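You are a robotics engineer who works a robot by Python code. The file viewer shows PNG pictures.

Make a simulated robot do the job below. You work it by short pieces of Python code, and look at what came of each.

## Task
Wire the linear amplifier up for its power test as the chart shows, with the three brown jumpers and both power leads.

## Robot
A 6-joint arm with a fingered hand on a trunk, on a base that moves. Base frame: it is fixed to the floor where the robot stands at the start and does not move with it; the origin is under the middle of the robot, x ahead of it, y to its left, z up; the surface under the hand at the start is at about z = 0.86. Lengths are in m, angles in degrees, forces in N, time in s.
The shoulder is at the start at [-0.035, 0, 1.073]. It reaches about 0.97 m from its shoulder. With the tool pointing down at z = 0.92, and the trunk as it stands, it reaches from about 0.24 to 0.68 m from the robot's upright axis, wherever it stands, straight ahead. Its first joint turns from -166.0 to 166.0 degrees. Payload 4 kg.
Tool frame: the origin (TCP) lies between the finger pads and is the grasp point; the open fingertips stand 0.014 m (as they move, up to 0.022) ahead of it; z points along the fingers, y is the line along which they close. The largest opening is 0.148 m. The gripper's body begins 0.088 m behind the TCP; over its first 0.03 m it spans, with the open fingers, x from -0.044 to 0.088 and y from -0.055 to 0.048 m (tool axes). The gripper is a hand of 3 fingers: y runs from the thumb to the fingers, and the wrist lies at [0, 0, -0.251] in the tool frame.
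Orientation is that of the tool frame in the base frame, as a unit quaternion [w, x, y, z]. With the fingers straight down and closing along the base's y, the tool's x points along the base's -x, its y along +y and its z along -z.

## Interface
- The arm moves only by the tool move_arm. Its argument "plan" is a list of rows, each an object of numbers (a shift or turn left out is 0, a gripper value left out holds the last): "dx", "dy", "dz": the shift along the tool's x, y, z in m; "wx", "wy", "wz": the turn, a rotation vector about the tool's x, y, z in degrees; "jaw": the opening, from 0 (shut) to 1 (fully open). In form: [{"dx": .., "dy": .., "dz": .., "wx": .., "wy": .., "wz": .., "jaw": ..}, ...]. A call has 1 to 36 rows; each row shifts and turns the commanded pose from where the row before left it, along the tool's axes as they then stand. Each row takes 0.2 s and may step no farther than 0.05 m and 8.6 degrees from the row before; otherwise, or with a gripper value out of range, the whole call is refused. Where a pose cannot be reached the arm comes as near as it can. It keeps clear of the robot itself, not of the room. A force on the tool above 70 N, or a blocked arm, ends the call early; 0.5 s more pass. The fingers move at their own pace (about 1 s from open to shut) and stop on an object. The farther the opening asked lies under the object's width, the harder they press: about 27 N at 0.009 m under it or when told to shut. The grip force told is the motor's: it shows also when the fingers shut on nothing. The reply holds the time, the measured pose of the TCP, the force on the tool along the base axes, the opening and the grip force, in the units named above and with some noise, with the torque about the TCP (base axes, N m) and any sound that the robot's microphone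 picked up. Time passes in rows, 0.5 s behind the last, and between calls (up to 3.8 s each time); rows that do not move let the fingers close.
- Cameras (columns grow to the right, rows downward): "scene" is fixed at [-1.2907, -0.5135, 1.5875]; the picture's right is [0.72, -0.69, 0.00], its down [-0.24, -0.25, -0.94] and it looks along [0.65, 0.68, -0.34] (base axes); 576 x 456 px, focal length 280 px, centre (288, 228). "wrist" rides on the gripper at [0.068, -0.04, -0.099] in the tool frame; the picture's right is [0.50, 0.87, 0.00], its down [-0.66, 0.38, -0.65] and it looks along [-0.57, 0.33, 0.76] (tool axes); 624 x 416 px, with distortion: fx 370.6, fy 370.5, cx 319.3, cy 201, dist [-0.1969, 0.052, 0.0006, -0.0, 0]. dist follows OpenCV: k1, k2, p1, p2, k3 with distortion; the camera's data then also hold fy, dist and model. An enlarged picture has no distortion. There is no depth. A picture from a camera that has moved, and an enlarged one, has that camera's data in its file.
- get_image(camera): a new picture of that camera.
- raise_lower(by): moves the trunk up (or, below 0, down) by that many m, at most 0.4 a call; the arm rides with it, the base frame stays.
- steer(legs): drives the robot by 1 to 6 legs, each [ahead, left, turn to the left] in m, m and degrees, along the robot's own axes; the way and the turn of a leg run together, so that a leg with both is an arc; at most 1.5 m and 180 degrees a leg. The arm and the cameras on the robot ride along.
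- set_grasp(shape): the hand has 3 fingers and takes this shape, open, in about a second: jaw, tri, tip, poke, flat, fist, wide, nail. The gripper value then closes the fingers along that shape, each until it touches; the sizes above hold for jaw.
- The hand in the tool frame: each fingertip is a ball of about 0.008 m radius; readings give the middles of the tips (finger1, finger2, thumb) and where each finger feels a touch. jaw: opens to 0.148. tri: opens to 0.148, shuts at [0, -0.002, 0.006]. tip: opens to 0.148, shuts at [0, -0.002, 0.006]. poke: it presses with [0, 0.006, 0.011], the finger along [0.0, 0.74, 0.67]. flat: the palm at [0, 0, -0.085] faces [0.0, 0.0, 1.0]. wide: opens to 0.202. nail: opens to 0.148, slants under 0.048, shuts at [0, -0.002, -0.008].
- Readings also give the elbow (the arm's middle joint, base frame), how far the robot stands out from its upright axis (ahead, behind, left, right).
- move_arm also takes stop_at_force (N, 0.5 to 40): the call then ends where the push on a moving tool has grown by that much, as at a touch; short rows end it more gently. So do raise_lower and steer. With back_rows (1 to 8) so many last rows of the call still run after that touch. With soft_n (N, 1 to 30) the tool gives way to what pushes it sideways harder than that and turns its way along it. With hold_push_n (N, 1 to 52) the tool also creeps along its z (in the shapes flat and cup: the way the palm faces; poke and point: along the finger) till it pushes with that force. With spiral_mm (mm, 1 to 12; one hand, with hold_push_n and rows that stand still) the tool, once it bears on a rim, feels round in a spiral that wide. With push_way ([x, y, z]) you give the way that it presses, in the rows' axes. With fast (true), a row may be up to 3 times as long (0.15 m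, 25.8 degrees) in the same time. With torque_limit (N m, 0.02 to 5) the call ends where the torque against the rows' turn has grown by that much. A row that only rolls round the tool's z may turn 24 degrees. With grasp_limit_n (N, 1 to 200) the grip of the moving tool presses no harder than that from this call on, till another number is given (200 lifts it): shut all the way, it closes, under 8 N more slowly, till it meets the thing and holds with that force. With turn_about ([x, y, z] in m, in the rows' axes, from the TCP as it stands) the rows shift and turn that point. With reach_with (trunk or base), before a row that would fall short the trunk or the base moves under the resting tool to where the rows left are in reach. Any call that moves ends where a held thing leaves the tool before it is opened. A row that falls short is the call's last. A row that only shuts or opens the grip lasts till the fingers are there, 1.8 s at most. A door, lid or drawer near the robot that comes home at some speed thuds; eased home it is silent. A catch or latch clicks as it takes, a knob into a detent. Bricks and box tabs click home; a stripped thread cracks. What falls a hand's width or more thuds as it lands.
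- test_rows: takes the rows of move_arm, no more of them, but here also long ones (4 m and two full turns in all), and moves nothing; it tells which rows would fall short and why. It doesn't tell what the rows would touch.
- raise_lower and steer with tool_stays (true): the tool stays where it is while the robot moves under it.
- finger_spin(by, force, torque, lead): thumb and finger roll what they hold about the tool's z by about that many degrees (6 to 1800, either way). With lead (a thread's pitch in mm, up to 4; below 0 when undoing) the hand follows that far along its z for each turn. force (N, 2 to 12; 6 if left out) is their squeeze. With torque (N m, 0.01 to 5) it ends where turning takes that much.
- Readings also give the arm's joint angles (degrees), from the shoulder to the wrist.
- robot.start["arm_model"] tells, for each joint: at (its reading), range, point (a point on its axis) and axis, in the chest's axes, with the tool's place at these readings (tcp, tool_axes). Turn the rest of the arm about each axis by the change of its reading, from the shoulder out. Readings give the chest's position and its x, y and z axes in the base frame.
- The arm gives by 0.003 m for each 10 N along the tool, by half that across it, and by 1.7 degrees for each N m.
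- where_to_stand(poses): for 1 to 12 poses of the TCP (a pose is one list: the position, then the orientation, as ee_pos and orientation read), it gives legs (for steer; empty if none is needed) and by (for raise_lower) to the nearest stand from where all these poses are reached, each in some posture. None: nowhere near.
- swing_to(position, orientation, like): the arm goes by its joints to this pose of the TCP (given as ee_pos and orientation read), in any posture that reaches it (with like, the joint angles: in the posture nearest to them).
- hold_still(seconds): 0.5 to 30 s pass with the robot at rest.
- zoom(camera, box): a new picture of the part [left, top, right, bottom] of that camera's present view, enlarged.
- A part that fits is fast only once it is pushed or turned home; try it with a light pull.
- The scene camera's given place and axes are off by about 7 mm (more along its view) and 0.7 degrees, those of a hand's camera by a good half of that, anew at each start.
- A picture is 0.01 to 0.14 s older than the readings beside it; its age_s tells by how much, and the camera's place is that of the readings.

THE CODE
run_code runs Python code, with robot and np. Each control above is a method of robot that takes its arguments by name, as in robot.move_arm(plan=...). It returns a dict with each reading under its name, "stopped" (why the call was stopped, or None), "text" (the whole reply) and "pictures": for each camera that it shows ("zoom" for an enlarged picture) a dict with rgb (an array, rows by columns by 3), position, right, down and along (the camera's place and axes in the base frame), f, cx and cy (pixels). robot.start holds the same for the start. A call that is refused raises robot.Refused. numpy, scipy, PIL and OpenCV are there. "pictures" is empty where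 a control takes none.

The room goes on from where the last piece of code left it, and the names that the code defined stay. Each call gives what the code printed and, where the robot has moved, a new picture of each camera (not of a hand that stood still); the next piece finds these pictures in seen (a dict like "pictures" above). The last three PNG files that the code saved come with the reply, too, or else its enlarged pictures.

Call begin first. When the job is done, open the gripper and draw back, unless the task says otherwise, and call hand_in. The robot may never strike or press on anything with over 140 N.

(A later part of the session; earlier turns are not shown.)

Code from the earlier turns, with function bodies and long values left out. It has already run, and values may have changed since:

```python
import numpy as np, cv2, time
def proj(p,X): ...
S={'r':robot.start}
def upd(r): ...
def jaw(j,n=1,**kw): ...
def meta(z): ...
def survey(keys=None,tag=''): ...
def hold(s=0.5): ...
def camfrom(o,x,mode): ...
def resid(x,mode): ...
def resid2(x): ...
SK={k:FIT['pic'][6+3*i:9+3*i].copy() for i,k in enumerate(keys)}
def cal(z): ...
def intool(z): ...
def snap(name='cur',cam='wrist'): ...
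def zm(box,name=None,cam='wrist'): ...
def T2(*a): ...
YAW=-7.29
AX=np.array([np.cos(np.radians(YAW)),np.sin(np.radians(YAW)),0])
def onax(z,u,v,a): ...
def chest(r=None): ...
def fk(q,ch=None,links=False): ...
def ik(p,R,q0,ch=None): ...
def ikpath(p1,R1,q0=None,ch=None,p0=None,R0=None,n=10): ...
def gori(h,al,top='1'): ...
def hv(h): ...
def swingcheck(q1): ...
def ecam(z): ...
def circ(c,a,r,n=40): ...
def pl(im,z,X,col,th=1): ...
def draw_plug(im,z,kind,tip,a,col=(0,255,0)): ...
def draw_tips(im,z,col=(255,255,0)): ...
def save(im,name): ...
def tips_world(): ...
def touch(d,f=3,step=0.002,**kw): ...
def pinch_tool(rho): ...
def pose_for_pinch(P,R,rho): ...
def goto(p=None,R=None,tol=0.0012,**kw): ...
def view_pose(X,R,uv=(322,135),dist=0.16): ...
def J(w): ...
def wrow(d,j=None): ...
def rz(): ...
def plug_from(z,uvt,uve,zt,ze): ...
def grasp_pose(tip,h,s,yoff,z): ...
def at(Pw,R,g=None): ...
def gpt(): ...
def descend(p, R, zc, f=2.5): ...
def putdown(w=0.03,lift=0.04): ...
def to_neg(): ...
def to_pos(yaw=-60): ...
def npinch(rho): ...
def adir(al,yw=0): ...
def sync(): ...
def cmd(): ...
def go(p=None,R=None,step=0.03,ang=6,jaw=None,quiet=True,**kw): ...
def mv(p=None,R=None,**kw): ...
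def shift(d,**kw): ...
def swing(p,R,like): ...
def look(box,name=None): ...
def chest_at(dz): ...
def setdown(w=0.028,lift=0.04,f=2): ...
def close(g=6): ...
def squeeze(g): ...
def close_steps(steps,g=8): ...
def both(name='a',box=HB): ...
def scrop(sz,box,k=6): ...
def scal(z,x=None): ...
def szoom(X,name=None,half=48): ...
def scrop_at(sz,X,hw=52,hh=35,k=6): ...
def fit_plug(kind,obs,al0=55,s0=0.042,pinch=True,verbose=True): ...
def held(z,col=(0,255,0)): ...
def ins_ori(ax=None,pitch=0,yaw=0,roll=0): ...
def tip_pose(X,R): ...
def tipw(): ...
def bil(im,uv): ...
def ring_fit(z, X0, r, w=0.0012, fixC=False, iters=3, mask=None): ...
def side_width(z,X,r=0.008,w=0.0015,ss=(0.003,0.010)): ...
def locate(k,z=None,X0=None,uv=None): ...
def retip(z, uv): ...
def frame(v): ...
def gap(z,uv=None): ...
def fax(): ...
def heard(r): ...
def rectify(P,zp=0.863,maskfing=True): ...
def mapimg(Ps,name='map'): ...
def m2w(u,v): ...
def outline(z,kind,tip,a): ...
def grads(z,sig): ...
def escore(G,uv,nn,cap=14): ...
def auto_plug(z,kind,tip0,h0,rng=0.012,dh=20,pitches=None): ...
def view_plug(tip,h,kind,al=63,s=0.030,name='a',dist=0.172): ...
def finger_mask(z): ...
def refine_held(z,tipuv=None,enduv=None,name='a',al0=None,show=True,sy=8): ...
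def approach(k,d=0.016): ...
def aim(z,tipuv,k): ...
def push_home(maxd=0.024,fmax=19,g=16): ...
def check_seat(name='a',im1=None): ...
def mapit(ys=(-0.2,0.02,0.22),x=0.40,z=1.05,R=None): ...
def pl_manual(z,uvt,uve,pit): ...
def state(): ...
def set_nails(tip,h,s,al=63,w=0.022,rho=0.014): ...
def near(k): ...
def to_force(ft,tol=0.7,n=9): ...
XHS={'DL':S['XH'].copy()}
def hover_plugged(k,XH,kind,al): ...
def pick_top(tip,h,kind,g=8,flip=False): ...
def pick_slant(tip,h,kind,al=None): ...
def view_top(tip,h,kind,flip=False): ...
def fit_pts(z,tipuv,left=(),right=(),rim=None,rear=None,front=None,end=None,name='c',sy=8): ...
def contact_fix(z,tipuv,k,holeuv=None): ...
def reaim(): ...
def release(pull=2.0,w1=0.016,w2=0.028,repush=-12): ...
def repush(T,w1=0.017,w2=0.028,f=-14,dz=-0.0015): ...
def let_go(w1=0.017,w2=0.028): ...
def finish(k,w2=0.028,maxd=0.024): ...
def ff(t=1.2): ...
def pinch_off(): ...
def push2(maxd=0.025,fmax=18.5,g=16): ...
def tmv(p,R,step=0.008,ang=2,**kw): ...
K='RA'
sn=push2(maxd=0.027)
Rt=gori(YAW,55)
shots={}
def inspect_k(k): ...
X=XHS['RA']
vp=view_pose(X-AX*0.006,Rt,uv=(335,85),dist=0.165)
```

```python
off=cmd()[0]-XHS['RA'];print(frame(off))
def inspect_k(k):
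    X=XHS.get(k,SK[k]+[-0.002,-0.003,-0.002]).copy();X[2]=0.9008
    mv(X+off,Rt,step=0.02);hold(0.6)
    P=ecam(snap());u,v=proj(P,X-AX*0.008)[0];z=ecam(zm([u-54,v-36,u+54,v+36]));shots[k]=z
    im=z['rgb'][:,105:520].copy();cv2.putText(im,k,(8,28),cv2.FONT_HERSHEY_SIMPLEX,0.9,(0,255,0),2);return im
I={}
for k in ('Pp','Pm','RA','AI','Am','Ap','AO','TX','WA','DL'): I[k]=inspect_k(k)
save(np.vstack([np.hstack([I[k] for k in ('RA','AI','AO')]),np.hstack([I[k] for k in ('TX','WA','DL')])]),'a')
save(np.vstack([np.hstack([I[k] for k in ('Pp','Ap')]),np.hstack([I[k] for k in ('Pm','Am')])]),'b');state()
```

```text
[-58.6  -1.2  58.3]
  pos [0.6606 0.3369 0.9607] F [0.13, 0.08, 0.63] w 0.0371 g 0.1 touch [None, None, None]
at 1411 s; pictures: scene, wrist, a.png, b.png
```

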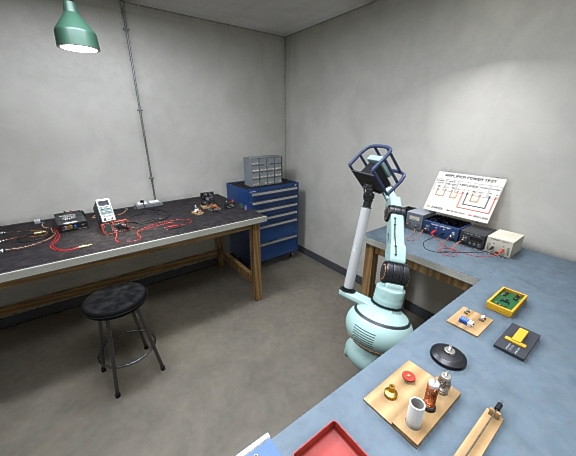

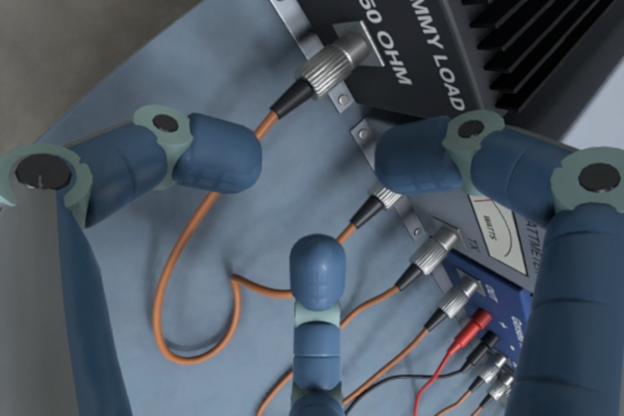

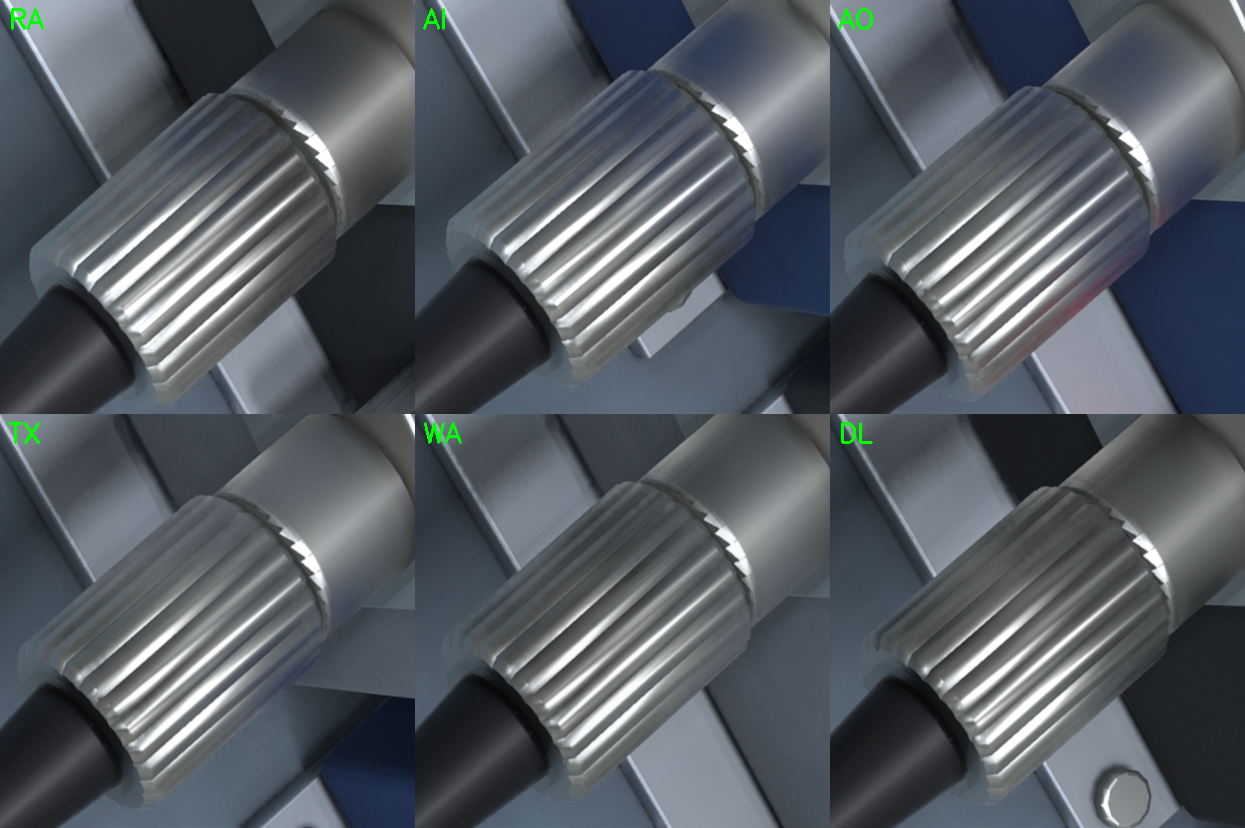

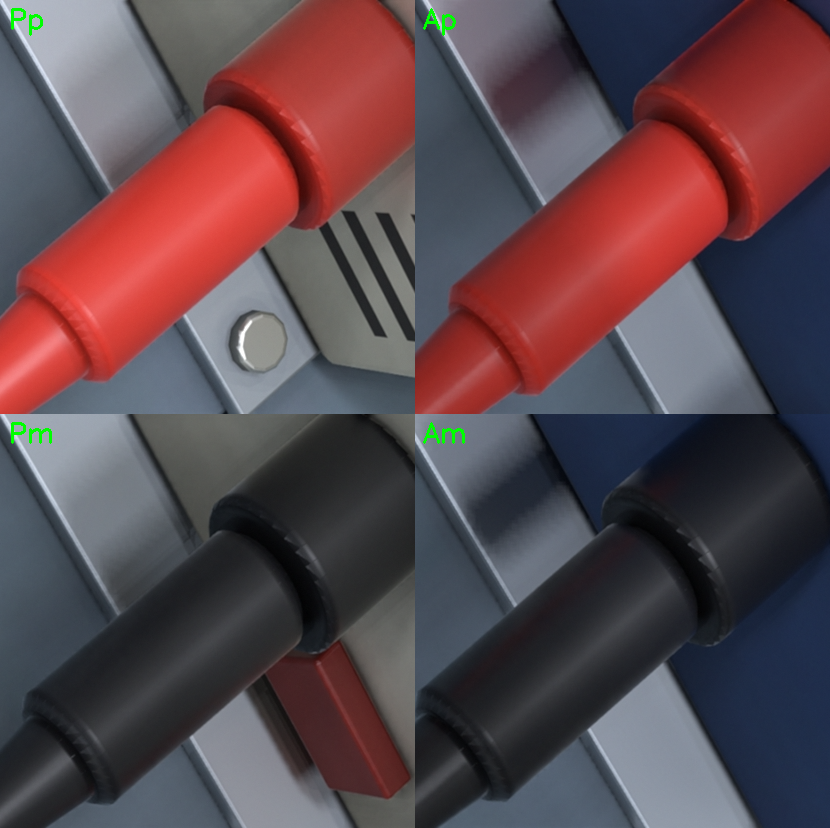

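```python
mv([0.58,0.31,1.02],gori(5,62),step=0.02)
mv([0.42,0.27,1.06],gori(20,78),step=0.025)
upd(robot.set_grasp(shape='jaw'));jaw(1.0,3);hold(2);state();print(S['r']['joint angles'])
zs=szoom(np.array([0.66,-0.02,0.99]),'a',half=72)
zs2=szoom(np.array([0.80,-0.03,1.12]),'b',half=46)
P=robot.get_image(camera='scene')['pictures']['scene']['rgb'];P00=robot.start['pictures']['scene']['rgb']
d=np.abs(cv2.GaussianBlur(P,(3,3),0).astype(int)-cv2.GaussianBlur(P00,(3,3),0).astype(int)).max(2)
save(np.hstack([P00,P,np.dstack([np.clip(d*4,0,255).astype(np.uint8)]*3)]),'c')
```

```text
pos [0.4203 0.2678 1.0635] F [0.34, 0.01, 0.06] w 0.1475 g 0.0 touch [None, None, None] 
[-42.7, 2.3, 0.0, 69.5, -13.8, 86.6, 80.5]
at 1418 s; pictures: scene, wrist, a.png, b.png, c.png
```

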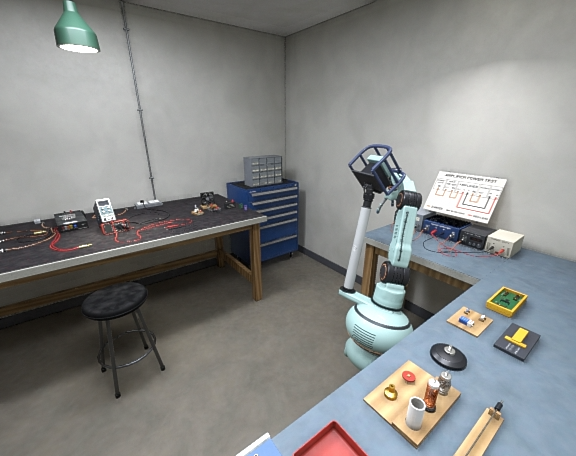

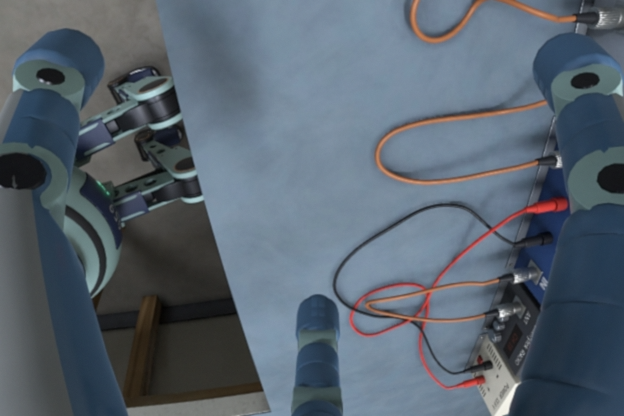

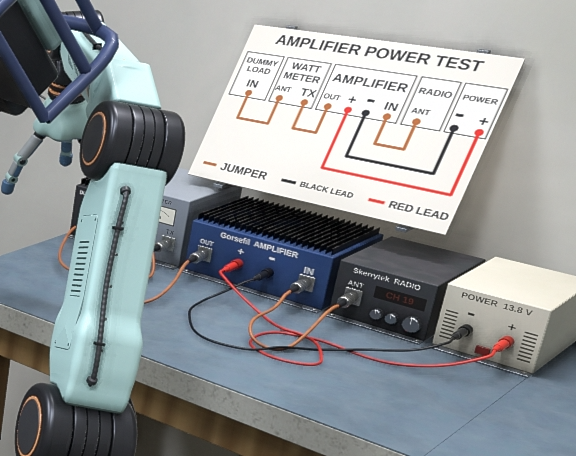

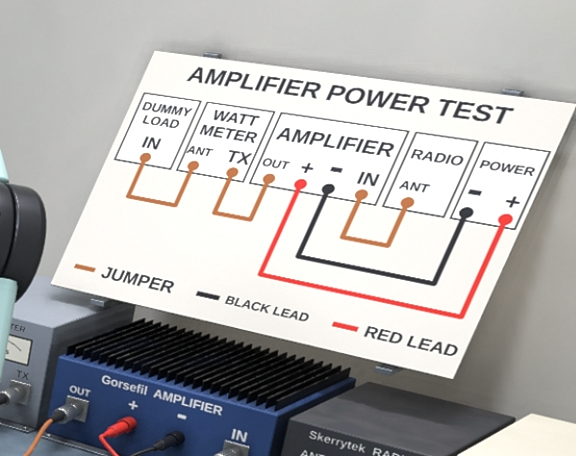

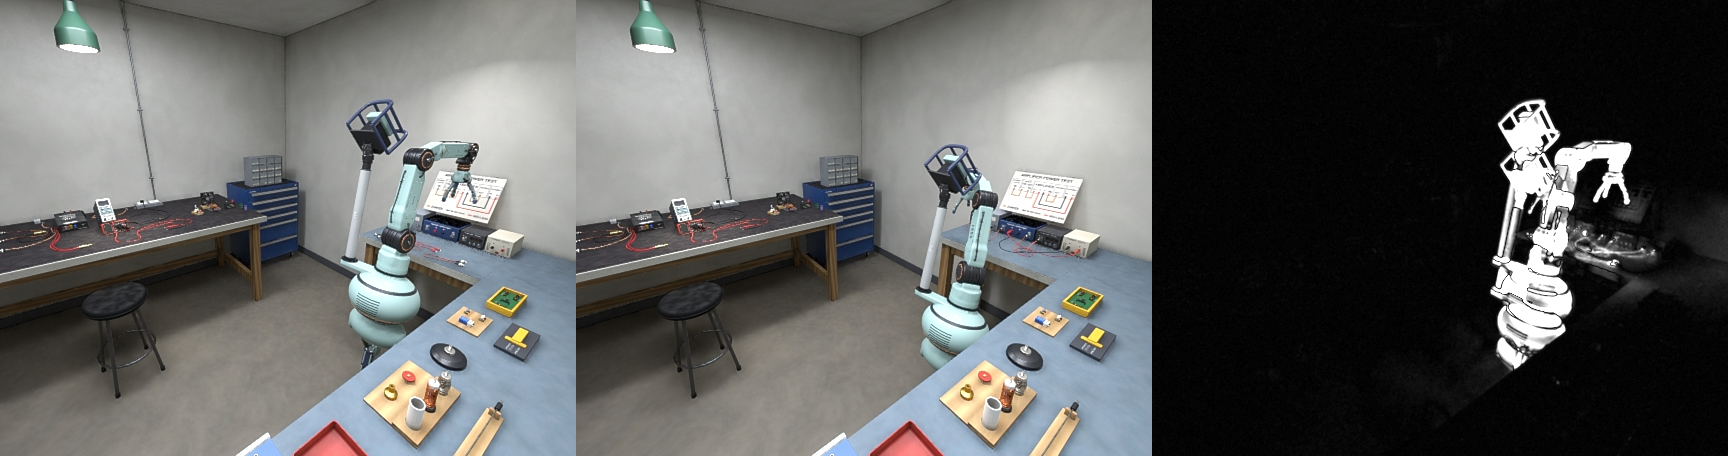

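```python
tmv([0.44,-0.05,1.13],gori(0,85),step=0.025,ang=5)
r=hold(10);print(heard(r));state()
zs=szoom(np.array([0.62,0.0,0.92]),'a',half=72)
zs=szoom(np.array([0.64,0.2,0.90]),'b',half=36)
```

```text
[]
  pos [ 0.4409 -0.0517  1.1332] F [0.01, 0.01, -0.13] w 0.1475 g 0.0 touch [None, None, None]
at 1431 s; pictures: scene, wrist, a.png, b.png
```

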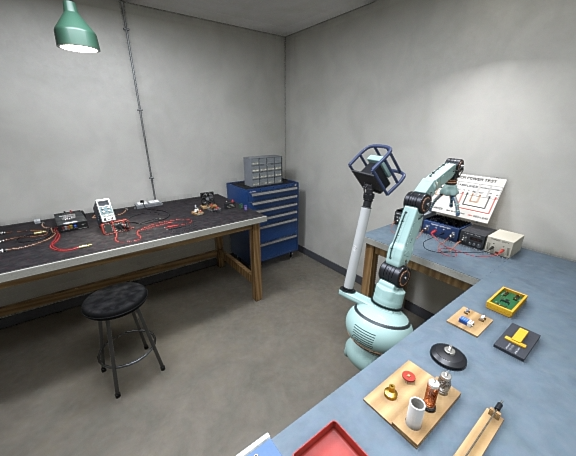

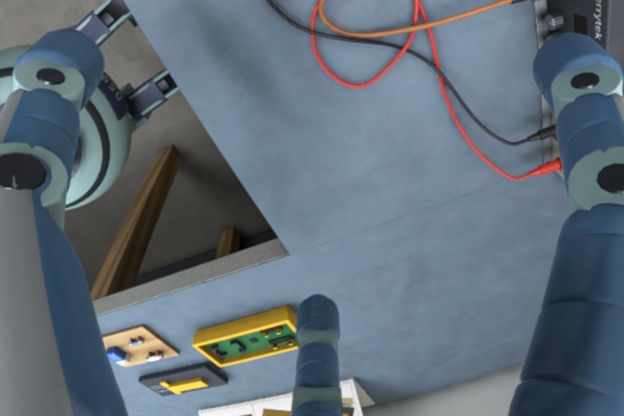

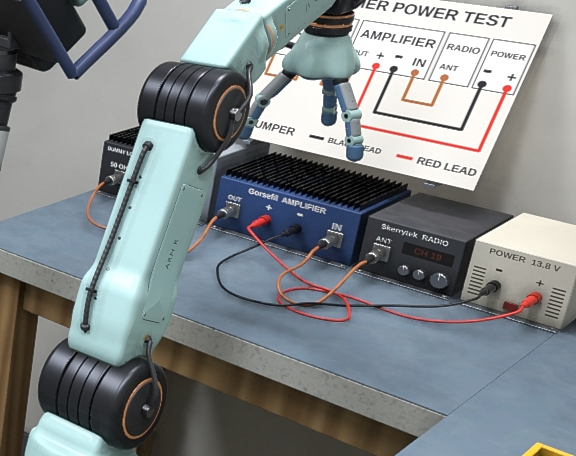

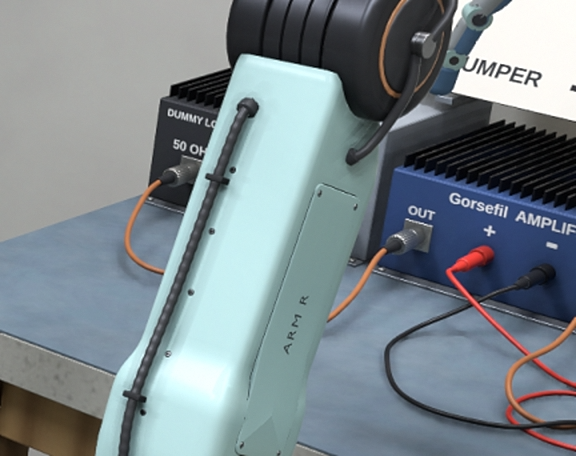

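Request:
hand_in()

```text
Handed in.
```

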